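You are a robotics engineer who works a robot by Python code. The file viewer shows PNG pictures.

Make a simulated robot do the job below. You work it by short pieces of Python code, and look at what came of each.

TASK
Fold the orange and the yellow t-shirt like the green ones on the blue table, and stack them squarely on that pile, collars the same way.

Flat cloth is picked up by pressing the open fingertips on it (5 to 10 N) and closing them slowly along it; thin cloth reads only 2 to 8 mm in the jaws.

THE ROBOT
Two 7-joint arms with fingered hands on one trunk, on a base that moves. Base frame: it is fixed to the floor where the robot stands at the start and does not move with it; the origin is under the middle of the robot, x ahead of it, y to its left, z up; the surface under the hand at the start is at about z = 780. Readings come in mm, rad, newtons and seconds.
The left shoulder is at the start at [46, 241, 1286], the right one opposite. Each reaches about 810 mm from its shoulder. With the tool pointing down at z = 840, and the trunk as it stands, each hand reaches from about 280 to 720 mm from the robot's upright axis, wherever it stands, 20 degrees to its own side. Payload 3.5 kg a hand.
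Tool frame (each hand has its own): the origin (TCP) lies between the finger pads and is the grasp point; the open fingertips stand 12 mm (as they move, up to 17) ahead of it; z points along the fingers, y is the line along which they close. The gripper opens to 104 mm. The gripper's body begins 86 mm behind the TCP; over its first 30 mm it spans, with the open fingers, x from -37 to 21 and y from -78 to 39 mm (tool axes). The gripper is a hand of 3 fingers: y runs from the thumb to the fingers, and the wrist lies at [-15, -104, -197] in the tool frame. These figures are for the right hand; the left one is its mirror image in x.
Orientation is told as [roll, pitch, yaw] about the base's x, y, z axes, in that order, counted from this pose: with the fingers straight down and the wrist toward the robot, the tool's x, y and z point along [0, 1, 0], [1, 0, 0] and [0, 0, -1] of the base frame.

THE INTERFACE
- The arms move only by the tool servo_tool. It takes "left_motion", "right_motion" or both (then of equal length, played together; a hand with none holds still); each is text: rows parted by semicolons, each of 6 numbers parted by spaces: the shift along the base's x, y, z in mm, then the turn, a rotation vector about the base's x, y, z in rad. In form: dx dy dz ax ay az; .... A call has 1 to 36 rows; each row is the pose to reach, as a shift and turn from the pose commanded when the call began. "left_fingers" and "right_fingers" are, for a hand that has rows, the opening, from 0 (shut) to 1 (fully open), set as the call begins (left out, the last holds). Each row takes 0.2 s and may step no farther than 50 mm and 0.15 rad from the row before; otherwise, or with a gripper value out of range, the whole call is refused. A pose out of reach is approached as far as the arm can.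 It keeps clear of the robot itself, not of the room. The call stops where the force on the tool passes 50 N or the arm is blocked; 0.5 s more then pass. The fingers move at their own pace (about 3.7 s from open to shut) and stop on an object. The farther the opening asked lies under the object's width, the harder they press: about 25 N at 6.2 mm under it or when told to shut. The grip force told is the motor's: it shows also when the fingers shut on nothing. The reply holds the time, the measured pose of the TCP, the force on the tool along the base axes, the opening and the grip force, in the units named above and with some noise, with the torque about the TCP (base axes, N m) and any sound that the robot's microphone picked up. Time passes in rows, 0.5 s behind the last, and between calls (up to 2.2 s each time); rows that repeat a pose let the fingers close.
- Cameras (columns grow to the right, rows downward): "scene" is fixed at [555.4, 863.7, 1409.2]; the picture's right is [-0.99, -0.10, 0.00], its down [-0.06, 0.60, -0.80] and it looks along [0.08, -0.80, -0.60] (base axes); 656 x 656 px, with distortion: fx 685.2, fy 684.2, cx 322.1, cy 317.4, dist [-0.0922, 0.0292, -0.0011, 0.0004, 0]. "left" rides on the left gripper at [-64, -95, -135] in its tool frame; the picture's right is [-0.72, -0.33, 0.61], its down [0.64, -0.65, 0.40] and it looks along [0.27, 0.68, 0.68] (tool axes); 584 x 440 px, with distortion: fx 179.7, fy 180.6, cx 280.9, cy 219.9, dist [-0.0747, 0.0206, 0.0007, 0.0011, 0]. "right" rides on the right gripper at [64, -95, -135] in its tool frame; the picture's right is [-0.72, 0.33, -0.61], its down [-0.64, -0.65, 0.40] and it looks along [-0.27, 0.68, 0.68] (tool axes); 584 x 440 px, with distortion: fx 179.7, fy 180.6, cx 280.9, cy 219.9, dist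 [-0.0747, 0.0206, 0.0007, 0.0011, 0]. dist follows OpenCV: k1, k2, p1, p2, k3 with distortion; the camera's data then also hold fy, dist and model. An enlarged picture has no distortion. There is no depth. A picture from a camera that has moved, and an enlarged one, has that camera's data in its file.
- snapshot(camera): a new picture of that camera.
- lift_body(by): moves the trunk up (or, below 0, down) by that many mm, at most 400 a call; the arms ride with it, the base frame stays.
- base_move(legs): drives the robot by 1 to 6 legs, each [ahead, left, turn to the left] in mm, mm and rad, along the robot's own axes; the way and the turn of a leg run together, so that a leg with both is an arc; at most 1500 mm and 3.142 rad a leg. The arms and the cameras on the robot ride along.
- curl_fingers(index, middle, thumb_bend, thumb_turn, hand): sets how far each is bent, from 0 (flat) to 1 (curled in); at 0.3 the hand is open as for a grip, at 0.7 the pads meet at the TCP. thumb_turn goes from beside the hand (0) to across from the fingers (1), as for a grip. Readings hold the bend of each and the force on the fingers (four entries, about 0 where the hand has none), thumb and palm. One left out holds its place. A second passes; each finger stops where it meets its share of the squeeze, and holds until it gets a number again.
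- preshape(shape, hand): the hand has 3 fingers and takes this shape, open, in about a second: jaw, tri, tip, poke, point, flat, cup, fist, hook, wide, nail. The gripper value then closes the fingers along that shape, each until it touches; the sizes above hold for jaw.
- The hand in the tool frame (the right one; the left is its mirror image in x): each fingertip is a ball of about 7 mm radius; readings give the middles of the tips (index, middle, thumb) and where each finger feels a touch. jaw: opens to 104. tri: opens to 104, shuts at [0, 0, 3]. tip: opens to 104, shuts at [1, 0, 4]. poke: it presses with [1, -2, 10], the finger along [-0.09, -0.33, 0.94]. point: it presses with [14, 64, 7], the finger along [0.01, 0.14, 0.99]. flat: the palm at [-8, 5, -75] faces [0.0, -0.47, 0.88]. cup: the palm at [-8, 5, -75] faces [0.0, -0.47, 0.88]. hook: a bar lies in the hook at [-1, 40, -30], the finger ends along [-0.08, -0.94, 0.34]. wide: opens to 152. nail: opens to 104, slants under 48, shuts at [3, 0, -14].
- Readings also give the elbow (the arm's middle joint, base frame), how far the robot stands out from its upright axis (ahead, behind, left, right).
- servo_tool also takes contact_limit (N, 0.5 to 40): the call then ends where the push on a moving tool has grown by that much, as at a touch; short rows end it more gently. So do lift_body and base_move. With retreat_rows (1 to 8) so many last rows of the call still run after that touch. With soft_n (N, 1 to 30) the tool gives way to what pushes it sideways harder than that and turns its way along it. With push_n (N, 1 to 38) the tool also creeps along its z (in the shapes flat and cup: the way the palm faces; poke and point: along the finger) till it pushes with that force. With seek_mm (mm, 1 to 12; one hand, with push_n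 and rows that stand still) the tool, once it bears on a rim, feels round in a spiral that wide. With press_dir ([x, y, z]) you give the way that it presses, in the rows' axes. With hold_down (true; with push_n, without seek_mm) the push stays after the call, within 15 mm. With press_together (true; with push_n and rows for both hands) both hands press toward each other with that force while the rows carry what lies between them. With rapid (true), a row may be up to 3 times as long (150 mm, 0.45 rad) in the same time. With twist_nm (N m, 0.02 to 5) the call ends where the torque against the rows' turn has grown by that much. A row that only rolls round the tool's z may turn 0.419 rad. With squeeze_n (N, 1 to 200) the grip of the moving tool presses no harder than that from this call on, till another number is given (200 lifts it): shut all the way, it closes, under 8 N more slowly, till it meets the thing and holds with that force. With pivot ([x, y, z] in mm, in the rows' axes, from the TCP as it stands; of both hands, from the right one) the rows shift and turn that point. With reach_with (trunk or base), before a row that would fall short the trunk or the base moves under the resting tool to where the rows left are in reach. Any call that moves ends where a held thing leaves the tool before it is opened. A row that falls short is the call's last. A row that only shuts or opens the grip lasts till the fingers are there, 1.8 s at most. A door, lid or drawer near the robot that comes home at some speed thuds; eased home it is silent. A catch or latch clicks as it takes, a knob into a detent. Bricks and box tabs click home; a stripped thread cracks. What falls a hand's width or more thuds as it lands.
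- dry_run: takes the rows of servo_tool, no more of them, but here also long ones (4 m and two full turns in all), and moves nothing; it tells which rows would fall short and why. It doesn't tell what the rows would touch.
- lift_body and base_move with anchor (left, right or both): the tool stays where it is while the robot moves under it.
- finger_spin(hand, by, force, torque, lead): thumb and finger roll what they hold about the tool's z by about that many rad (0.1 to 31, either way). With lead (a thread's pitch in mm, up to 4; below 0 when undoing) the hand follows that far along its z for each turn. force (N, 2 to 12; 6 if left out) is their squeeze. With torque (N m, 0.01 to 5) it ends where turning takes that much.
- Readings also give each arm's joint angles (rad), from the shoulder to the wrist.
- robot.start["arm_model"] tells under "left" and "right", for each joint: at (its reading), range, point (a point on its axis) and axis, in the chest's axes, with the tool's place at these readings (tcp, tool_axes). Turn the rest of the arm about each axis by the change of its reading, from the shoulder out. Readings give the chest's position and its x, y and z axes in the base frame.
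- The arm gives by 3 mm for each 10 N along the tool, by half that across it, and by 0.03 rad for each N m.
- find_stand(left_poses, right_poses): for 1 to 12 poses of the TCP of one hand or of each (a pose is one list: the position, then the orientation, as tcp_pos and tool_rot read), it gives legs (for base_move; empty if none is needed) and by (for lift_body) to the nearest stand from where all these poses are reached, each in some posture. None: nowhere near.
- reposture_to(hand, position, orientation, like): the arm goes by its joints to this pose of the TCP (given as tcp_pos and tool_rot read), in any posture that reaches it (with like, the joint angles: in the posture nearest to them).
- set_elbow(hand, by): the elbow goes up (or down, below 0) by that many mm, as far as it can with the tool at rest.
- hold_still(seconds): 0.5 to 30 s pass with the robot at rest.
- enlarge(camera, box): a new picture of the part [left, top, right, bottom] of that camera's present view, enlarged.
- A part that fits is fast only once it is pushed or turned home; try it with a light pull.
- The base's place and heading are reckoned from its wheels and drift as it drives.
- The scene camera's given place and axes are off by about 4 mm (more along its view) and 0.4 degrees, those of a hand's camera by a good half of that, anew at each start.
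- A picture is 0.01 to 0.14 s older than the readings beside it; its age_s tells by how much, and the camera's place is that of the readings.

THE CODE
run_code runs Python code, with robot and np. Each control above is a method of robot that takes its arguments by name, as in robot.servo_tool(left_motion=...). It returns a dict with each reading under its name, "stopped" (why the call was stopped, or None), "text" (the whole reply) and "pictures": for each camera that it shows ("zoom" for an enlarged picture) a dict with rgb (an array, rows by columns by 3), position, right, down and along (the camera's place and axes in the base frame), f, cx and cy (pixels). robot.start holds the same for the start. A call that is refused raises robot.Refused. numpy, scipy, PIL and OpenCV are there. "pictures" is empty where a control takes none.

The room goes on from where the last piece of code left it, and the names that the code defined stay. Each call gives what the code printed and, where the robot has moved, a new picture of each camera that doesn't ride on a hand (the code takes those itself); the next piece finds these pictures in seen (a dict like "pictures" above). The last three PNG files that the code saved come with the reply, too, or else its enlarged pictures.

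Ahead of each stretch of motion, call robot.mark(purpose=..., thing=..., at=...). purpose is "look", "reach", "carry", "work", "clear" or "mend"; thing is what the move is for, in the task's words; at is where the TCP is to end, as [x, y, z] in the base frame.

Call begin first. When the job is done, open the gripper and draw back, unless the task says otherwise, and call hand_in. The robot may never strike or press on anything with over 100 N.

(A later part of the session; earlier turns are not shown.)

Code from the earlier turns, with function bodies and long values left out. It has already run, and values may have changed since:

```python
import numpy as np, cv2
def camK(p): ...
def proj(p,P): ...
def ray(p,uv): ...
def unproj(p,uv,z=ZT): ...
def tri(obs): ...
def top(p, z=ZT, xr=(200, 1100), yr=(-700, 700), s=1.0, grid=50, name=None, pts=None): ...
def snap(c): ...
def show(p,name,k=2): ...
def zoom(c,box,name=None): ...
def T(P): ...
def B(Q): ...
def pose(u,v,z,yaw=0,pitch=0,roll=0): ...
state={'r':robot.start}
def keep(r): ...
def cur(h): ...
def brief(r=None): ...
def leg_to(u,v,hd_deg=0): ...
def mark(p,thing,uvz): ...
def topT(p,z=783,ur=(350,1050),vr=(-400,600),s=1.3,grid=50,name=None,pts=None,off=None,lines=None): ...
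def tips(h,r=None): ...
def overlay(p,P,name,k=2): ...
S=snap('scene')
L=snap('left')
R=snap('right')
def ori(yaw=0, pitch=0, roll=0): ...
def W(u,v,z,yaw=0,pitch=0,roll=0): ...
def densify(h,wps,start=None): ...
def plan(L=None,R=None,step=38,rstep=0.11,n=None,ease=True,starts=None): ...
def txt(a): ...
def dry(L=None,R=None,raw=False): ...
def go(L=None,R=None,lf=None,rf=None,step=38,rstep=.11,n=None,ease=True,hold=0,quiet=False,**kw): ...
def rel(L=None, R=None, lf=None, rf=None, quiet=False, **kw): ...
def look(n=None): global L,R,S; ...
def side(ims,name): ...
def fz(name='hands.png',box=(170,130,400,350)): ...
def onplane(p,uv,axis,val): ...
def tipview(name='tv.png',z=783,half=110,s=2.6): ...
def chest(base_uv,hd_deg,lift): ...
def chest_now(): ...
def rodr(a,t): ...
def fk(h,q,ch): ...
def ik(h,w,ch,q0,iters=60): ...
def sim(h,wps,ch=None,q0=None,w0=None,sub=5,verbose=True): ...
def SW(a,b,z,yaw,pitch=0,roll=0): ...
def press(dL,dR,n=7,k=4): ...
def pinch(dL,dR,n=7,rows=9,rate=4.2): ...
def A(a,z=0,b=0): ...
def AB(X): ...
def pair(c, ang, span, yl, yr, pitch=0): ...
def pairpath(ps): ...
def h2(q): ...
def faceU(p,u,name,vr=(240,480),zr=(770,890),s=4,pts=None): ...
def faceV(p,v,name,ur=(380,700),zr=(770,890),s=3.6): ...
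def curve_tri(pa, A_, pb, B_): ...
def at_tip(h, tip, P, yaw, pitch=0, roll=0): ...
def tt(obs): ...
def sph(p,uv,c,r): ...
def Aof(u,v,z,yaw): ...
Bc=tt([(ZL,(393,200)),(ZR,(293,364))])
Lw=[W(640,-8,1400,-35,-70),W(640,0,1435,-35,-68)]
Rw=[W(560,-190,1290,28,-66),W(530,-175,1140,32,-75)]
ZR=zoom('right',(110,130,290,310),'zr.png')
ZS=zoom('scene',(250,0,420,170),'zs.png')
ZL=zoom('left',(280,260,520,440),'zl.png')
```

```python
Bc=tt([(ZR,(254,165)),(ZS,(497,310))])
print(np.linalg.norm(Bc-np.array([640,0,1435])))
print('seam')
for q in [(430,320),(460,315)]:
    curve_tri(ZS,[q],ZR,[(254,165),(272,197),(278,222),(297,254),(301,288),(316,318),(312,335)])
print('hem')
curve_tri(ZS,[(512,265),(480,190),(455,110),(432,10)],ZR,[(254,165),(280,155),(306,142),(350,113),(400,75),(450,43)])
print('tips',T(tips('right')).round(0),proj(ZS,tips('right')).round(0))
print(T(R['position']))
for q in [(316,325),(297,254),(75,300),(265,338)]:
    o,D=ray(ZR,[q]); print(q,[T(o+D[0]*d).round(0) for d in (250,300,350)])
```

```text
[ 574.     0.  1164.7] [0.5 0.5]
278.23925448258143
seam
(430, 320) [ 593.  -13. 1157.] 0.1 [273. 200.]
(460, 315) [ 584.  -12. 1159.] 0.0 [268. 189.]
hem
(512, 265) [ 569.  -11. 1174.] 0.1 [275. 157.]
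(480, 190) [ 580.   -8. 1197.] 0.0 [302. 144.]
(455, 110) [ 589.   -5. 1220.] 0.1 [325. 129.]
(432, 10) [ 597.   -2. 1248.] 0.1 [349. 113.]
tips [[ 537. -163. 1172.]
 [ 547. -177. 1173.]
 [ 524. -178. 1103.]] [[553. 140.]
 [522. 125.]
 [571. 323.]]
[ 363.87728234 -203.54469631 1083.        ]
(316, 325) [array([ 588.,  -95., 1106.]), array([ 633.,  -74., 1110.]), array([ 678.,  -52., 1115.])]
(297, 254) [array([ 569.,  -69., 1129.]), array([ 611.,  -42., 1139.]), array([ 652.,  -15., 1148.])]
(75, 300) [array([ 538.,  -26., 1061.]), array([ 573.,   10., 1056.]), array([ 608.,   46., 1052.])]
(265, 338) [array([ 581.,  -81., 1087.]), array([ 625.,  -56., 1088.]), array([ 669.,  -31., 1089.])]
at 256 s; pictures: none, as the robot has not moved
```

```python
G=np.array([588,-5,1173.]); az=np.radians(55); e=np.array([np.cos(az),np.sin(az),0])
Rw=[W(535,-120,1150,45,-100),W(*(G-62*e+[0,0,-8]),55,-116)]
sim('right',Rw+[W(*G,55,-118)]); dry(None,Rw+[W(*G,55,-118)])
mark('reach','other hem corner of the yellow t-shirt',G)
go(None,Rw,hold=1)
look()
show(R,'r.png',2)
ZR=zoom('right',(150,200,300,350),'zr.png')
ZS=zoom('scene',(310,0,460,150),'zs.png')
```

```text
right [ 535. -120. 1150.] err 0/0.00 worst 0 q [-0.06  0.1  -0.09  1.74 -0.46  0.97  0.88] elb [ 143. -279. 1028.] wr [ 421. -255. 1013.]
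right [ 552.  -56. 1165.] err 0/0.00 worst 0 q [ 0.2  -0.07 -0.18  1.33 -0.38  1.32  0.8 ] elb [ 219. -224. 1036.] wr [ 489. -172.  985.]
right [ 588.   -5. 1173.] err 0/0.00 worst 0 q [ 0.38 -0.19 -0.2   1.06 -0.39  1.39  0.7 ] elb [ 268. -189. 1059.] wr [ 529. -116.  988.]
every row is in reach
t 258.0 stopped: None
  left uvz [ 6.4030e+02 -6.0000e-01  1.4351e+03] rpy [  0.9 -67.9 -35.8] F [1.0, 1.5, -0.5] w 0.0 gf 24.9 ff [0.1, 0.0, 0.0, 0.0, 0.0, 0.0] elb [ 346.  372. 1512.]
     q [2.435, 0.565, -2.232, 2.094, 2.868, 0.88, -0.707] tips [[-6.7, 4.4, 4.3], [11.0, 3.0, 4.1], [0.9, -7.5, 3.8]]
  right uvz [ 552.2  -56.3 1165.3] rpy [ 179.8  -64.1 -125.1] F [1.3, 2.4, -0.3] w 57.6 gf 0.1 ff [0.0, 0.1, 0.0, 0.1, 0.0, 0.0] elb [ 233. -273. 1040.]
     q [0.255, 0.11, -0.442, 1.332, -0.07, 1.269, 0.592] tips [[5.9, 34.6, 4.6], [-11.4, 36.1, 4.4], [-0.3, -37.4, 3.5]]
  base uv [112.7  -9.2] hdg -0.22 chest [ 128.  -10. 1331.] pitch 2.8 travel [-425.0, 329.0]
  > right joints allow a turn about the tool's z of: [1.571, -4.189]
at 258 s; pictures: scene, r.png, zr.png, zs.png
```

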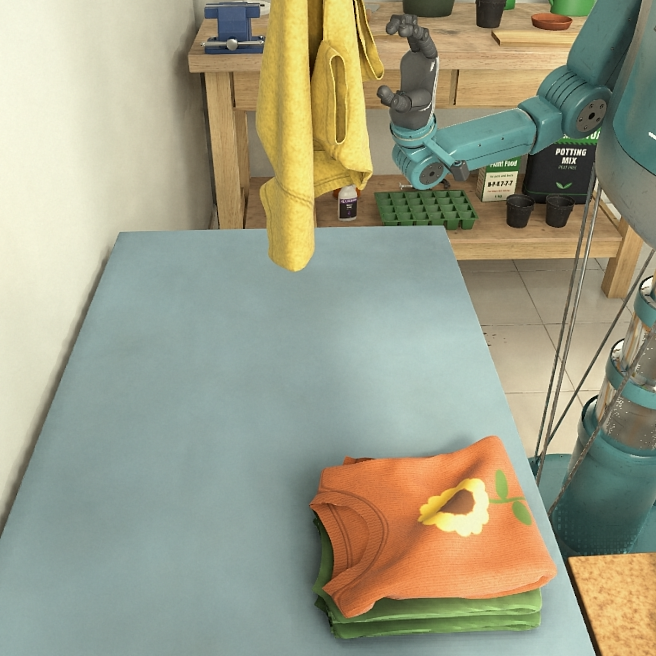

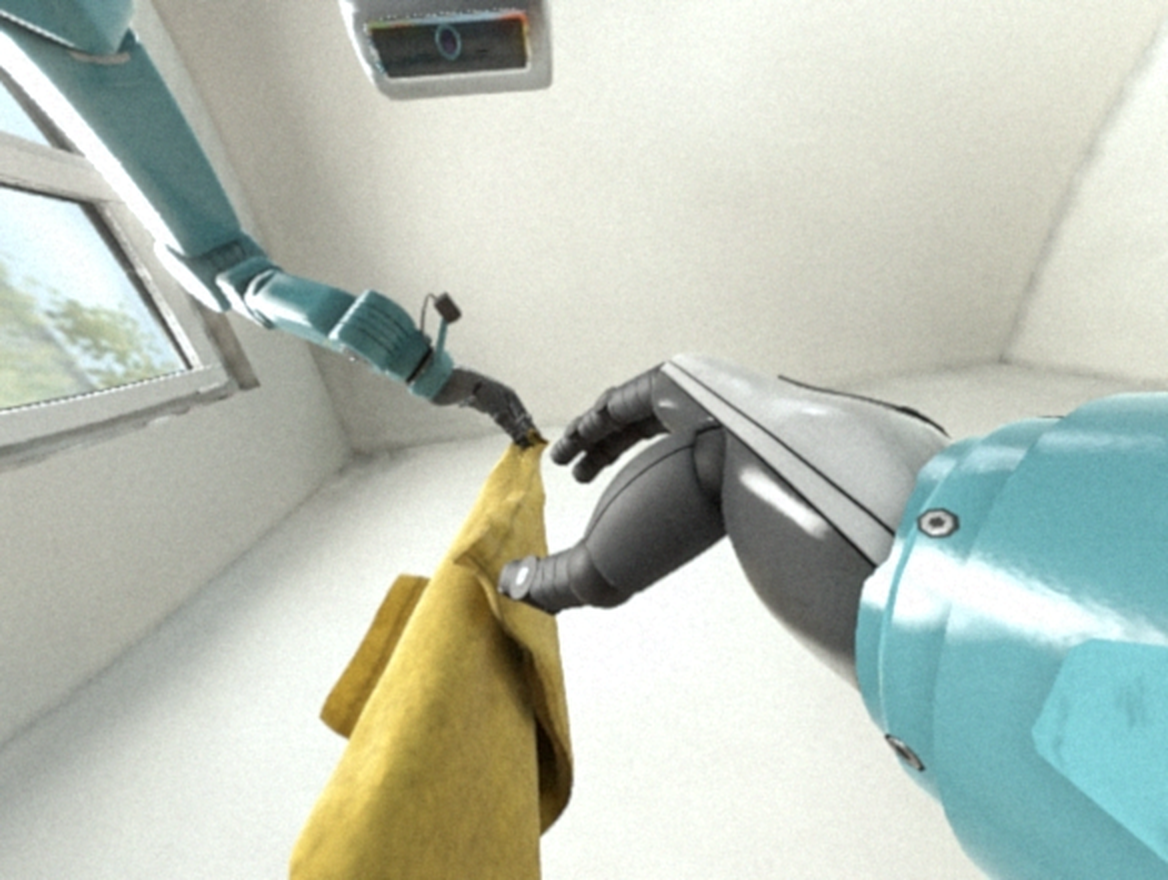

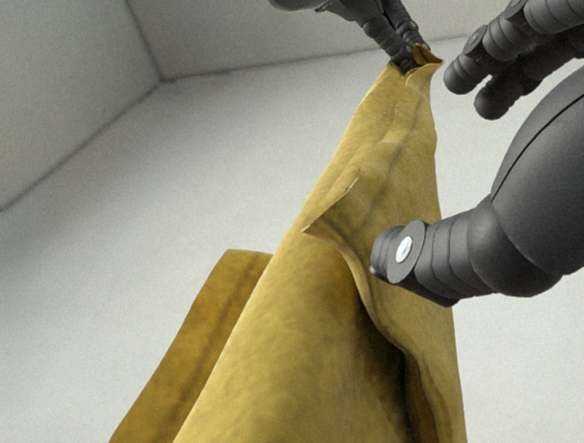

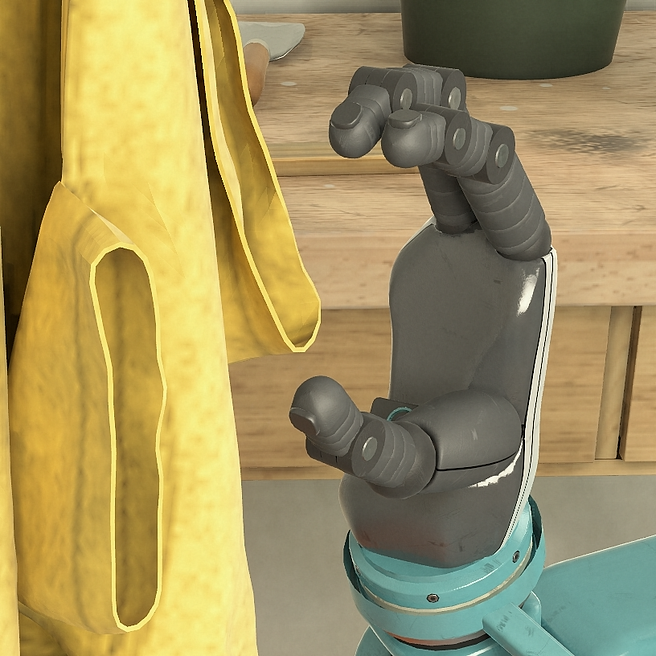

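```python
Bc=tt([(ZR,(303,231)),(ZS,(299,350))])
curve_tri(ZS,[(270,354),(232,362)],ZR,[(303,231),(330,243),(350,265),(362,300),(380,332),(405,350),(410,400)])
curve_tri(ZS,[(319,310),(290,230),(262,140),(240,50)],ZR,[(303,231),(330,207),(355,182),(368,155),(390,130),(405,80)])
tp=tips('right');print(T(tp).round(1),proj(ZS,tp).round(0),proj(ZR,tp).round(0))
# body's edge
for q in [(270,255),(230,325),(180,435)]:
    o,D=ray(ZR,[q]);print([T(o+D[0]*d).round(0) for d in (170,190,210,230)])
print(T(unproj(ZS,[(225,330),(235,400),(245,520)],np.array([1165,1143,1105]))))
```

```text
[ 575.7    1.3 1164.8] [0.2 0.2]
(270, 354) [ 582.  -11. 1160.] 0.1 [335. 249.]
(232, 362) [ 592.  -16. 1156.] 0.1 [353. 274.]
(319, 310) [ 569.  -12. 1171.] 0.1 [337. 200.]
(290, 230) [ 578.  -11. 1192.] 0.0 [353. 184.]
(262, 140) [ 587.   -8. 1216.] 0.0 [362. 168.]
(240, 50) [ 594.   -5. 1238.] 0.1 [369. 153.]
[[ 541.1  -61.9 1198.4]
 [ 554.7  -72.6 1199.7]
 [ 563.6  -40.6 1133.2]] [[404. 155.]
 [351. 141.]
 [319. 415.]] [[454.  83.]
 [486. 107.]
 [391. 258.]]
[array([ 555.,   -6., 1131.]), array([ 567.,    3., 1144.]), array([ 579.,   13., 1157.]), array([ 591.,   22., 1170.])]
[array([ 563.,    2., 1116.]), array([ 576.,   13., 1127.]), array([ 589.,   23., 1138.]), array([ 602.,   34., 1149.])]
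[array([ 573.,   10., 1094.]), array([ 588.,   21., 1103.]), array([ 602.,   32., 1111.]), array([ 616.,   43., 1120.])]
[[ 593.96574779  -16.35404677 1165.        ]
 [ 589.66612249  -25.09276866 1143.        ]
 [ 584.53218357  -34.60907669 1105.        ]]
at 258 s; pictures: none, as the robot has not moved
```

```python
go(None,[W(568,-27,1166,56,-118),W(582,-5,1171,57,-120)],step=25,hold=1)
look()
print(T(tips('right')).round(1))
ZR=zoom('right',(170,190,320,340),'zr.png')
ZS=zoom('scene',(310,0,460,150),'zs.png')
```

```text
t 259.5 stopped: None
  left uvz [ 6.404e+02 -3.000e-01  1.435e+03] rpy [  0.9 -67.9 -35.8] F [1.5, 1.2, 0.3] w 0.0 gf 25.3 ff [0.0, 0.0, 0.0, 0.0, 0.1, 0.0] elb [ 346.  372. 1512.]
     q [2.435, 0.565, -2.232, 2.094, 2.868, 0.88, -0.707] tips [[-6.7, 4.4, 4.3], [11.0, 3.0, 4.1], [0.9, -7.5, 3.8]]
  right uvz [ 582.9   -4.8 1170.7] rpy [ 179.7  -60.  -122.7] F [1.1, 2.4, 0.3] w 57.6 gf 0.0 ff [0.0, 0.0, 0.0, 0.1, 0.0, 0.0] elb [ 289. -228. 1064.]
     q [0.463, -0.03, -0.539, 0.997, -0.012, 1.419, 0.527] tips [[5.9, 34.6, 4.6], [-11.4, 36.1, 4.4], [-0.3, -37.4, 3.5]]
  base uv [112.7  -9.2] hdg -0.22 chest [ 128.  -10. 1331.] pitch 2.8 travel [-425.0, 329.0]
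  > right joints allow a turn about the tool's z of: [1.396, -3.84]
[[ 570.7  -12.8 1203. ]
 [ 584.8  -23.  1204.1]
 [ 594.9   13.4 1140.1]]
at 260 s; pictures: scene, zr.png, zs.png
```

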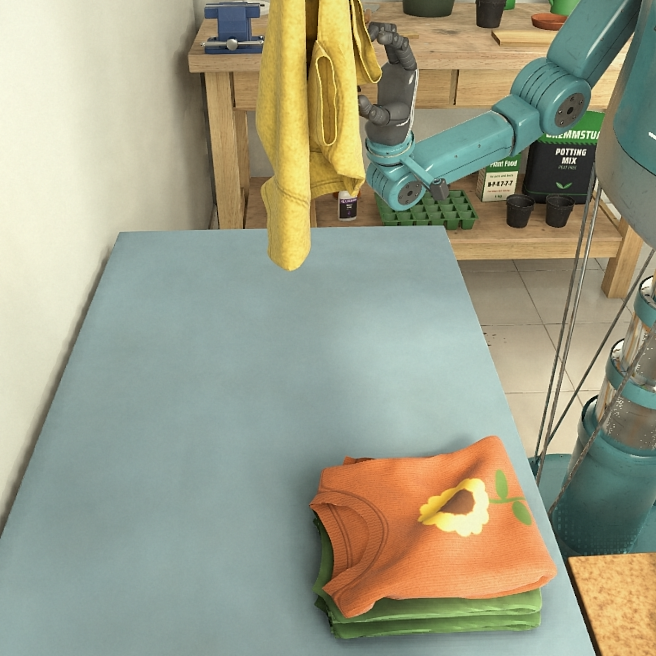

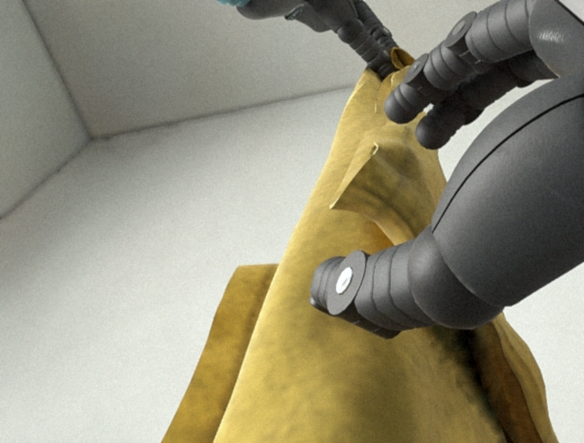

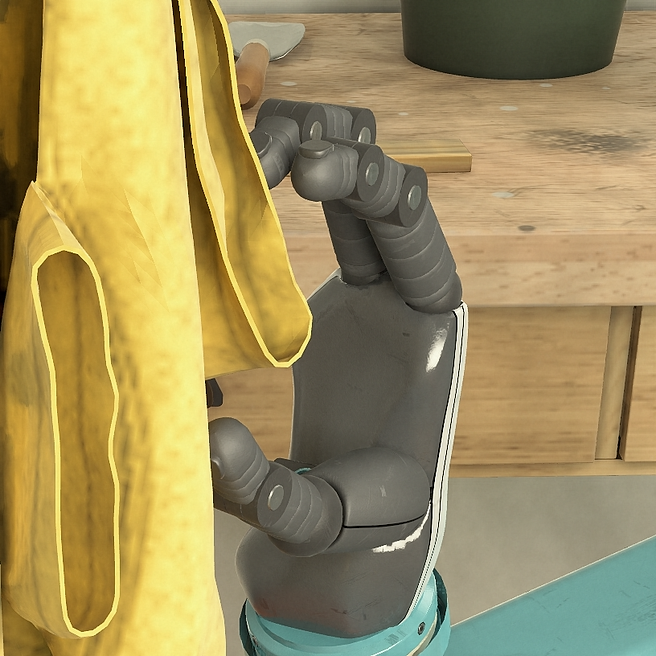

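```python
Bc=tt([(ZR,(331,208)),(ZS,(288,364))])
tt([(ZR,(376,148)),(ZS,(311,322))])
d=np.array([6,Bc[1]-1.3+1,6.])
print(d)
rows=[d*min(1,i/8) for i in range(1,13)]
rel(None,rows,rf=0)
look()
ZR=zoom('right',(170,190,320,340),'zr.png')
ZS=zoom('scene',(310,0,460,150),'zs.png')
```

```text
[ 580.8   11.7 1163.7] [1.5 1.5]
[ 570.1   -6.7 1170.7] [1.9 1.9]
[ 6.         11.36238819  6.        ]
t 263.4 stopped: None
  left uvz [ 6.4040e+02 -4.0000e-01  1.4351e+03] rpy [  0.9 -67.9 -35.8] F [1.3, 1.3, -0.4] w 0.0 gf 25.1 ff [0.0, 0.1, 0.0, 0.1, 0.0, 0.0] elb [ 346.  372. 1512.]
     q [2.436, 0.565, -2.232, 2.094, 2.869, 0.88, -0.707] tips [[-6.7, 4.4, 4.3], [11.0, 3.0, 4.1], [0.9, -7.5, 3.8]]
  right uvz [ 588.9    6.5 1176.5] rpy [ 179.7  -60.1 -122.6] F [1.1, 2.5, 0.2] w 0.0 gf 24.5 ff [0.0, 0.0, 0.1, 0.1, 0.0, 0.1] elb [ 300. -226. 1070.]
     q [0.506, -0.03, -0.607, 0.969, 0.054, 1.41, 0.482] tips [[6.2, 1.7, 4.4], [-10.5, 2.1, 2.9], [-1.0, -9.0, 3.9]]
  base uv [112.7  -9.2] hdg -0.22 chest [ 128.  -10. 1330.] pitch 2.8 travel [-425.0, 329.0]
  > right joints allow a turn about the tool's z of: [1.396, -3.84]
at 264 s; pictures: scene, zr.png, zs.png
```

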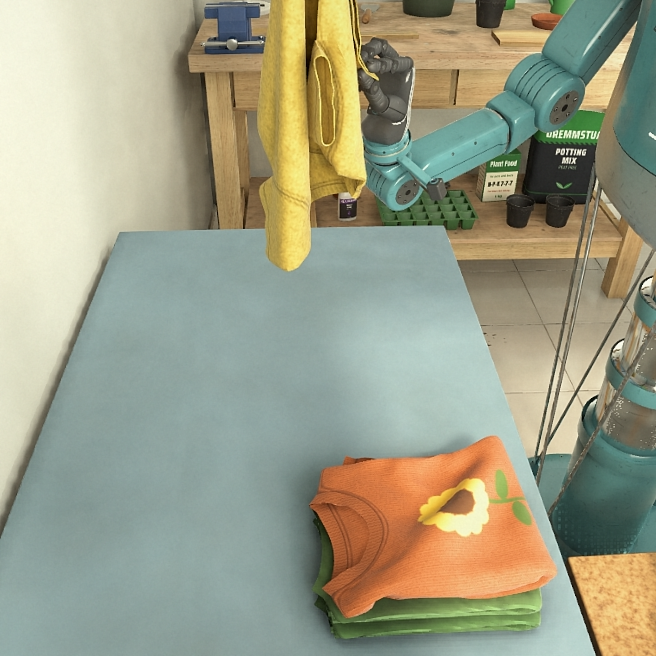

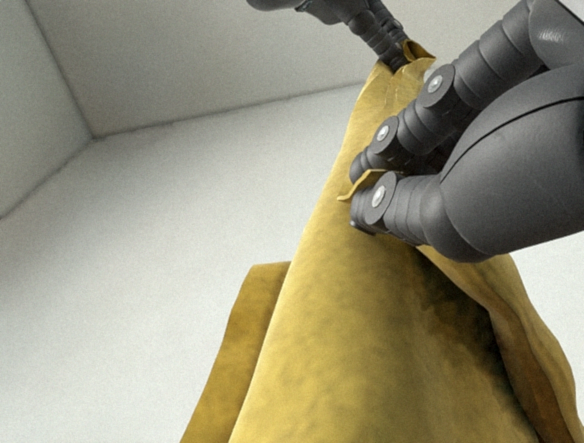

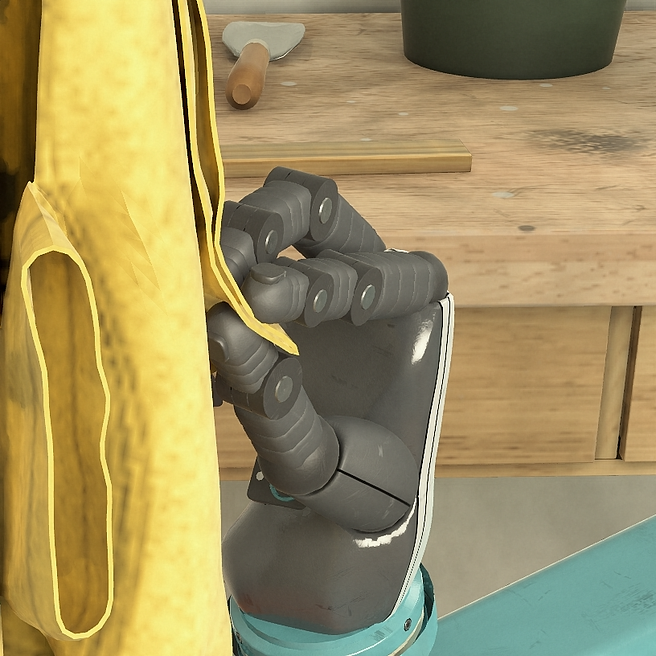

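```python
Lw=[W(625,25,1350,-45,-98),W(595,75,1290,-52,-88),W(570,110,1270,-45,-58),W(550,125,1270,-25,-40)]
sim('left',Lw)
Rw=[W(580,-50,1200,50,-105),W(565,-100,1240,42,-85),W(555,-125,1265,35,-58),W(550,-135,1270,25,-40)]
sim('right',Rw)
P,Rv=densify('left',Lw)
r=robot.dry_run(left_motion=txt(np.c_[P,Rv][1:])); print(r['text'][:1500])
# joint-space alternative
ch=chest_now(); q0=np.array(state['r']['left_joint angles'])
q1,ep,er,pts=ik('left',W(590,90,1300,-35,-50),ch,np.array([0.9,0.8,-0.7,2.1,0.2,-0.9,0.7]))
print(q1.round(2),ep)
for s in np.linspace(0,1,11):
    p,Rr,_,_=fk('left',q0+(q1-q0)*s,ch); print(T(p).round(0),T(Rr[:,2]).round(2),T(Rr[:,1]).round(2))
```

```text
left [ 625.   25. 1350.] err 0/0.00 worst 0 q [ 1.84  0.59 -2.24  1.92  1.91  1.43 -0.41] elb [ 411.  378. 1370.] wr [ 508.  164. 1219.]
left [ 595.   75. 1290.] err 0/0.00 worst 0 q [ 1.9   0.79 -2.44  2.01  1.7   1.32 -0.21] elb [ 375.  429. 1371.] wr [ 483.  242. 1192.]
left [ 570.  110. 1270.] err 0/0.00 worst 0 q [ 2.3   1.09 -2.54  2.34  2.13  0.62 -0.51] elb [ 286.  490. 1407.] wr [ 423.  278. 1286.]
left [ 550.  125. 1270.] err 40/0.20 worst 40 q [ 2.29  1.09 -2.53  2.46  2.67  0.78 -0.96] elb [ 287.  489. 1407.] wr [ 393.  260. 1286.]
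right [ 580.  -50. 1200.] err 0/0.00 worst 0 q [ 0.29  0.26 -0.54  1.6   0.06  0.86  0.47] elb [ 239. -315. 1048.] wr [ 486. -185. 1048.]
right [ 565. -100. 1240.] err 0/0.00 worst 0 q [ 0.15  0.53 -0.39  2.15  0.11  0.18  0.52] elb [ 199. -394. 1068.] wr [ 422. -249. 1153.]
right [ 555. -125. 1265.] err 0/0.00 worst 0 q [ 0.41  0.81 -0.39  2.49  0.33 -0.66  0.66] elb [ 245. -463. 1137.] wr [ 381. -265. 1281.]
right [ 550. -135. 1270.] err 13/0.02 worst 14 q [ 0.68  0.48 -0.31  2.49  0.53 -1.46  0.46] elb [ 328. -384. 1127.] wr [ 385. -238. 1359.]
left hand would fall short: row 4 (row 4: joint 3, 4, 5 at its end (1 is at the shoulder); short by 10.0 mm and 0.192 rad; the last pose is in reach with the trunk moved by -100.0 mm; with reach_with the robot looks for a place from which the rows are in reach)
left fingertips at the last pose, as now bent (base frame): [[530.0, 192.0, 1270.0], [535.0, 208.0, 1269.0], [525.0, 201.0, 1263.0]]
[ 0.89  0.88 -0.65  2.38  0.52 -0.85  0.77] 0.0039651714546878785
[ 6.400e+02 -1.000e+00  1.435e+03] [ 0.76 -0.53 -0.38] [ 0.31 -0.22  0.93]
[ 581.  -60. 1418.] [ 0.54 -0.75 -0.39] [ 0.28 -0.28  0.92]
[ 522.  -93. 1407.] [ 0.31 -0.86 -0.4 ] [ 0.22 -0.34  0.91]
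[ 472. -104. 1397.] [ 0.13 -0.9  -0.42] [ 0.16 -0.4   0.9 ]
[ 440. -102. 1384.] [ 0.03 -0.89 -0.46] [ 0.09 -0.45  0.89]
[ 428.  -92. 1368.] [ 0.01 -0.86 -0.5 ] [ 0.05 -0.5   0.86]
[ 437.  -77. 1350.] [ 0.07 -0.83 -0.56] [ 0.05 -0.55  0.83]
[ 464.  -56. 1332.] [ 0.18 -0.78 -0.6 ] [ 0.11 -0.59  0.8 ]
[ 503.  -24. 1318.] [ 0.33 -0.7  -0.63] [ 0.23 -0.59  0.78]
[ 549.   24. 1307.] [ 0.48 -0.59 -0.65] [ 0.38 -0.52  0.76]
[ 590.   90. 1300.] [ 0.63 -0.44 -0.64] [ 0.53 -0.37  0.77]
at 264 s; pictures: scene
```

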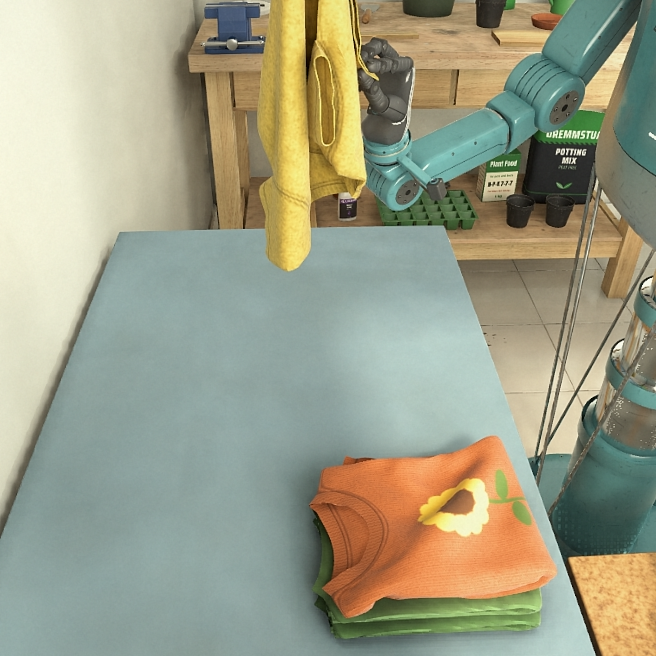

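```python
Lw=[W(635,25,1375,-46,-88),W(625,70,1310,-52,-100)]
Rw=[W(592,-55,1210,50,-102),W(605,-140,1290,32,-62)]
sim('left',Lw);sim('right',Rw);dry(Lw,Rw)
mark('carry','yellow t-shirt',(620,100,1290))
go(Lw,Rw)
look(); show(L,'l.png',2); show(R,'r.png',2)
```

```text
left [ 635.   25. 1375.] err 0/0.00 worst 0 q [ 1.99  0.68 -2.21  1.99  2.04  1.15 -0.38] elb [ 389.  401. 1403.] wr [ 506.  180. 1277.]
left [ 625.   70. 1310.] err 0/0.00 worst 0 q [ 1.73  0.69 -2.27  1.78  1.65  1.46 -0.15] elb [ 399.  403. 1338.] wr [ 528.  218. 1173.]
right [ 592.  -55. 1210.] err 0/0.00 worst 0 q [ 0.31  0.3  -0.53  1.64  0.06  0.77  0.51] elb [ 246. -326. 1054.] wr [ 493. -196. 1067.]
right [ 605. -140. 1290.] err 0/0.00 worst 0 q [ 0.53  0.78 -0.42  2.34  0.31 -0.59  0.67] elb [ 271. -455. 1145.] wr [ 424. -271. 1290.]
every row is in reach
t 266.9 stopped: None
  left uvz [ 624.4   69.9 1310. ] rpy [179.9 -79.8 127.8] F [2.1, 0.7, 0.6] w 0.0 gf 24.7 ff [0.1, 0.0, 0.1, 0.1, 0.0, 0.1] elb [ 392.  412. 1320.]
     q [1.646, 0.731, -2.147, 1.777, 1.58, 1.381, -0.141] tips [[-6.6, 3.1, 3.7], [11.0, 3.0, 4.1], [0.9, -7.5, 3.8]]
  right uvz [ 604.4 -140.6 1289.9] rpy [ -0.7 -62.1  32.6] F [0.4, 2.1, -0.4] w 0.0 gf 25.3 ff [0.1, 0.0, 0.0, 0.0, 0.0, 0.1] elb [ 271. -457. 1146.]
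     q [0.532, 0.787, -0.424, 2.337, 0.307, -0.583, 0.681] tips [[6.4, 0.6, 4.4], [-9.0, 3.2, 2.5], [-1.1, -8.4, 2.9]]
  base uv [112.7  -9.2] hdg -0.22 chest [ 128.  -10. 1331.] pitch 2.8 travel [-425.0, 329.0]
  > left joints allow a turn about the tool's z of: [5.76, -1.571]
  > right joints allow a turn about the tool's z of: [1.571, -0.524]
at 267 s; pictures: scene, l.png, r.png
```

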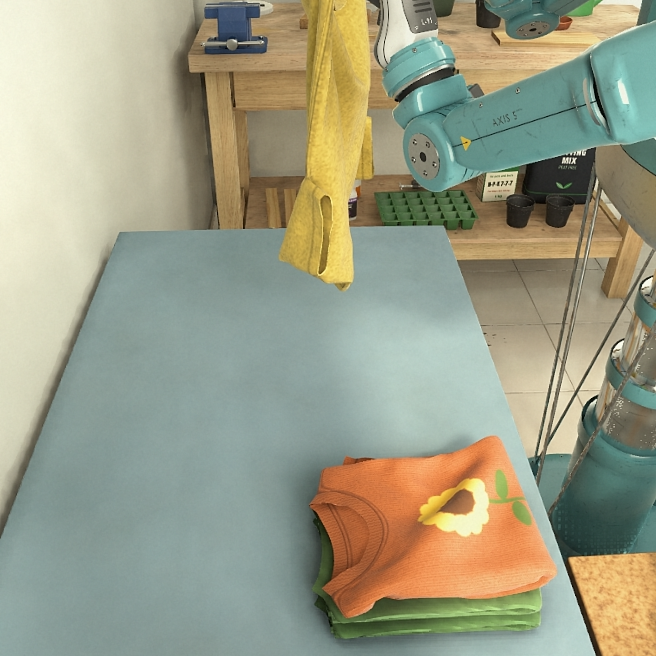

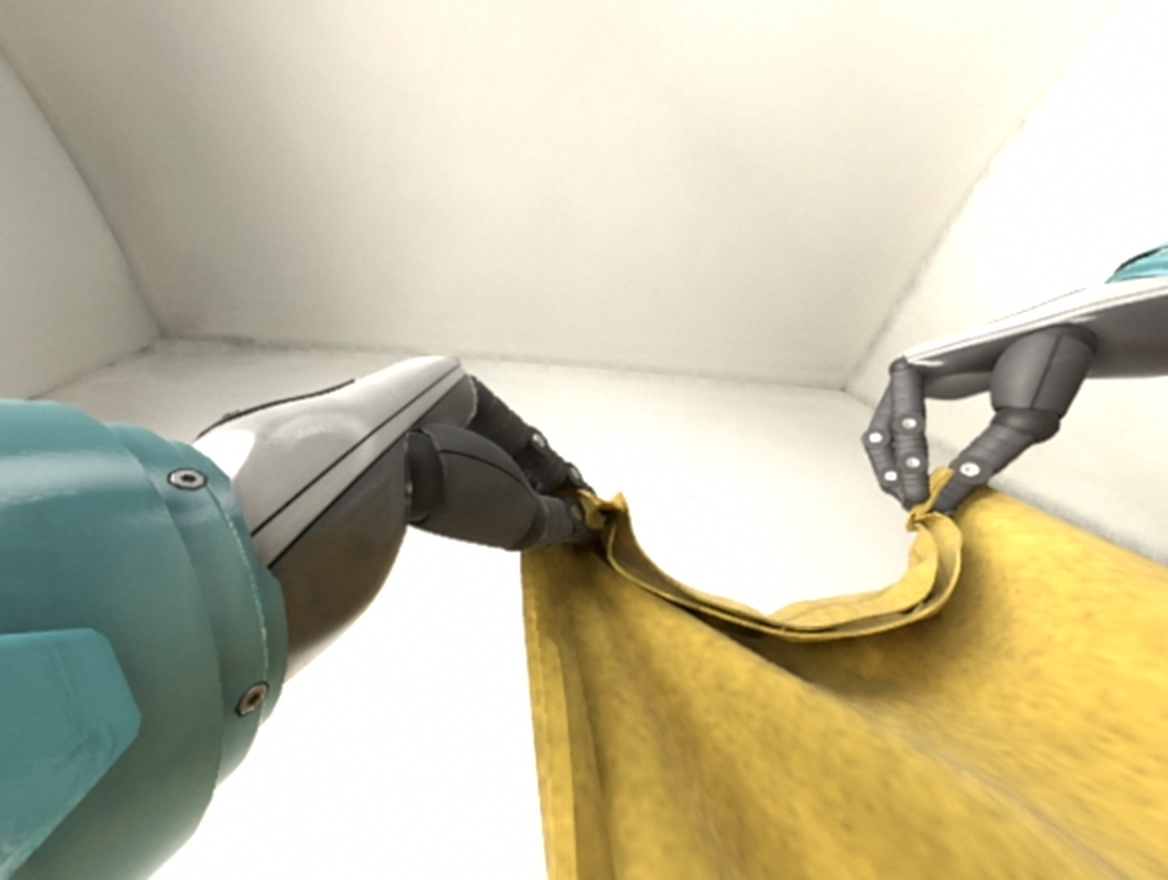

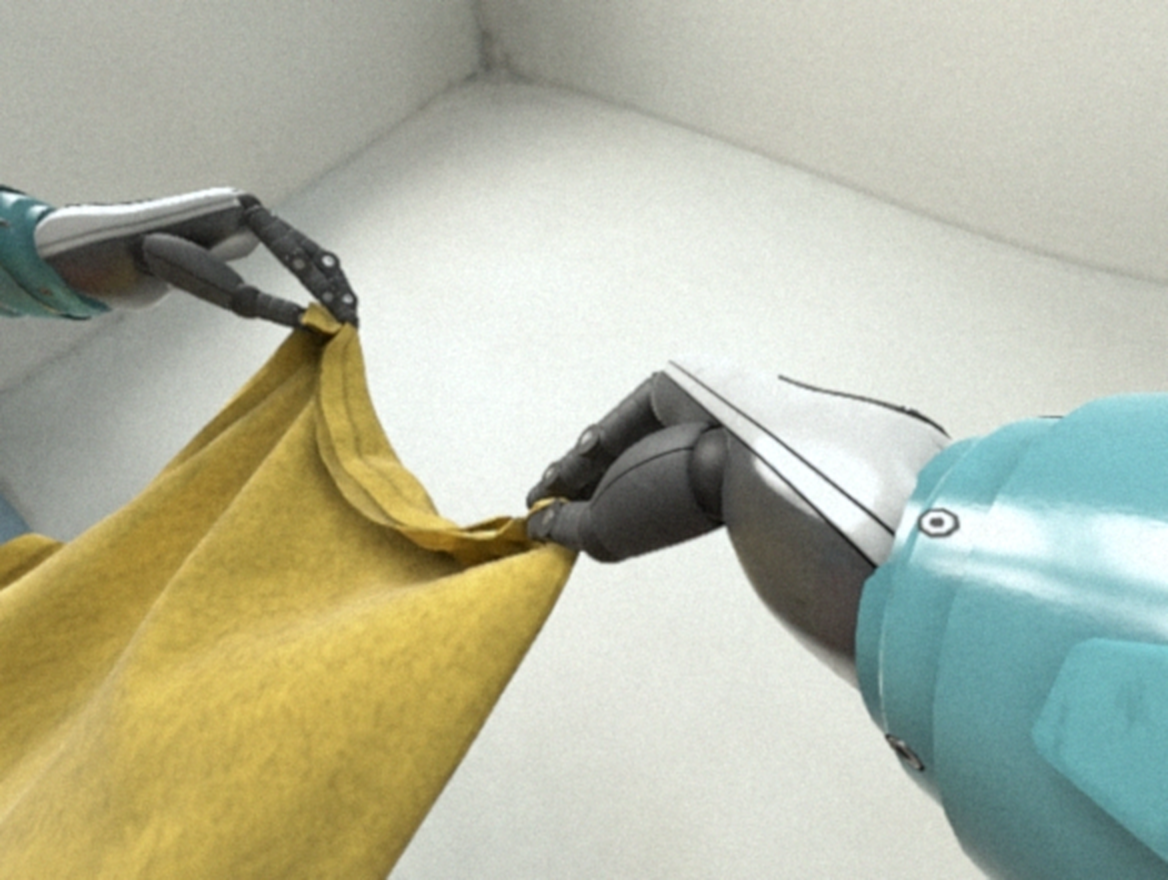

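```python
r=keep(robot.set_elbow(hand='left',by=-235)); brief(r)
ch=chest_now(); q0=np.array(state['r']['left_joint angles'])
sim('left',[W(620,85,1305,-52,-85),W(615,100,1300,-45,-68),W(610,110,1290,-35,-55)])
q1,ep,er,pts=ik('left',W(605,110,1290,-33,-58),ch,np.array([0.5,0.7,-0.45,2.3,0.2,-0.6,0.6]))
print(q1.round(2),ep)
for s in np.linspace(0,1,6):
    p,Rr,_,_=fk('left',q0+(q1-q0)*s,ch); print(T(p).round(0),T(Rr[:,2]).round(2),T(Rr[:,1]).round(2))
```

```text
t 271.3 stopped: None
  left uvz [ 624.7   69.7 1310.4] rpy [-179.9  -79.8  127.6] F [1.1, 0.4, -0.3] w 0.0 gf 25.7 ff [0.0, 0.0, 0.1, 0.1, 0.1, 0.0] elb [ 296.  350. 1092.]
     q [0.506, 0.452, -0.485, 1.777, 0.171, 0.524, 0.661] tips [[-6.6, 3.1, 3.7], [11.0, 3.0, 4.1], [0.9, -7.5, 3.8]]
  right uvz [ 604.7 -140.9 1289.8] rpy [ -0.6 -62.1  32.5] F [-0.1, 1.4, -0.6] w 0.0 gf 25.5 ff [0.0, 0.1, 0.1, 0.1, 0.1, 0.0] elb [ 270. -456. 1146.]
     q [0.532, 0.787, -0.424, 2.337, 0.307, -0.581, 0.681] tips [[6.4, 0.6, 4.4], [-9.0, 3.2, 2.5], [-1.1, -8.4, 2.9]]
  base uv [112.7  -9.2] hdg -0.22 chest [ 128.  -10. 1331.] pitch 2.8 travel [-425.0, 329.0]
left [ 620.   85. 1305.] err 0/0.00 worst 0 q [ 0.56  0.7  -0.54  1.95  0.2   0.25  0.8 ] elb [ 290.  413. 1133.] wr [ 505.  256. 1218.]
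left [ 615.  100. 1300.] err 0/0.00 worst 0 q [ 0.69  0.93 -0.63  2.16  0.28 -0.16  0.88] elb [ 287.  461. 1189.] wr [ 469.  268. 1277.]
left [ 610.  110. 1290.] err 0/0.00 worst 0 q [ 0.84  0.98 -0.7   2.31  0.37 -0.6   0.89] elb [ 297.  469. 1216.] wr [ 437.  249. 1318.]
[ 0.6   0.79 -0.45  2.35  0.4  -0.69  0.65] 0.04769238661612266
[ 625.   70. 1311.] [ 0.6  -0.78  0.18] [-0.11  0.14  0.98]
[ 634.   75. 1319.] [ 0.66 -0.75  0.04] [-0.    0.06  1.  ]
[ 636.   80. 1320.] [ 0.7  -0.71 -0.1 ] [ 0.11 -0.03  0.99]
[ 632.   87. 1316.] [ 0.72 -0.65 -0.24] [ 0.22 -0.12  0.97]
[ 622.   97. 1305.] [ 0.72 -0.57 -0.39] [ 0.33 -0.21  0.92]
[ 605.  110. 1290.] [ 0.71 -0.46 -0.53] [ 0.44 -0.29  0.85]
at 271 s; pictures: scene
```

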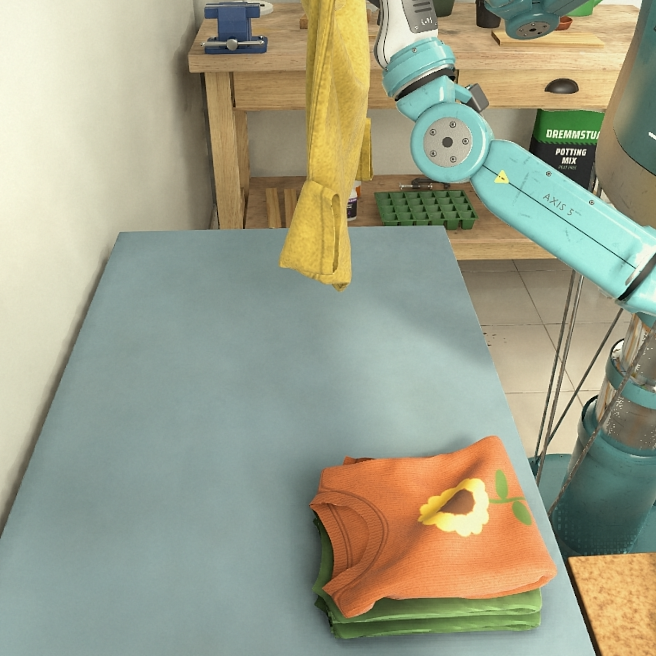

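```python
w=W(605,112,1290,-33,-58)
mark('carry','yellow t-shirt',(605,112,1290))
r=keep(robot.reposture_to(hand='left',position=[float(x) for x in w[0]],orientation=[float(x) for x in w[1].as_euler('xyz')],like=[0.6,0.79,-0.45,2.35,0.4,-0.69,0.65])); brief(r)
look(); show(L,'l.png',2); show(R,'r.png',2); show(S,'s.png',1)
```

```text
t 273.7 stopped: None
  left uvz [ 605.4  112.  1290. ] rpy [  0.1 -58.  -33.2] F [1.1, 0.7, -0.1] w 0.0 gf 25.1 ff [0.1, 0.0, 0.0, 0.0, 0.0, 0.0] elb [ 294.  490. 1269.]
     q [1.14, 1.122, -1.124, 2.344, -0.08, -0.595, 1.438] tips [[-6.6, 3.1, 3.7], [11.0, 3.0, 4.1], [1.9, -6.7, 4.3]]
  right uvz [ 604.6 -140.6 1289.7] rpy [ -0.6 -62.1  32.6] F [0.7, 1.5, -0.4] w 0.0 gf 25.0 ff [0.1, 0.1, 0.0, 0.0, 0.1, 0.0] elb [ 270. -456. 1146.]
     q [0.531, 0.785, -0.424, 2.335, 0.305, -0.579, 0.681] tips [[6.4, 0.6, 4.4], [-9.0, 3.2, 2.5], [-1.1, -8.4, 2.9]]
  base uv [112.7  -9.2] hdg -0.22 chest [ 128.  -10. 1331.] pitch 2.8 travel [-425.0, 329.0]
at 274 s; pictures: scene, l.png, r.png, s.png
```

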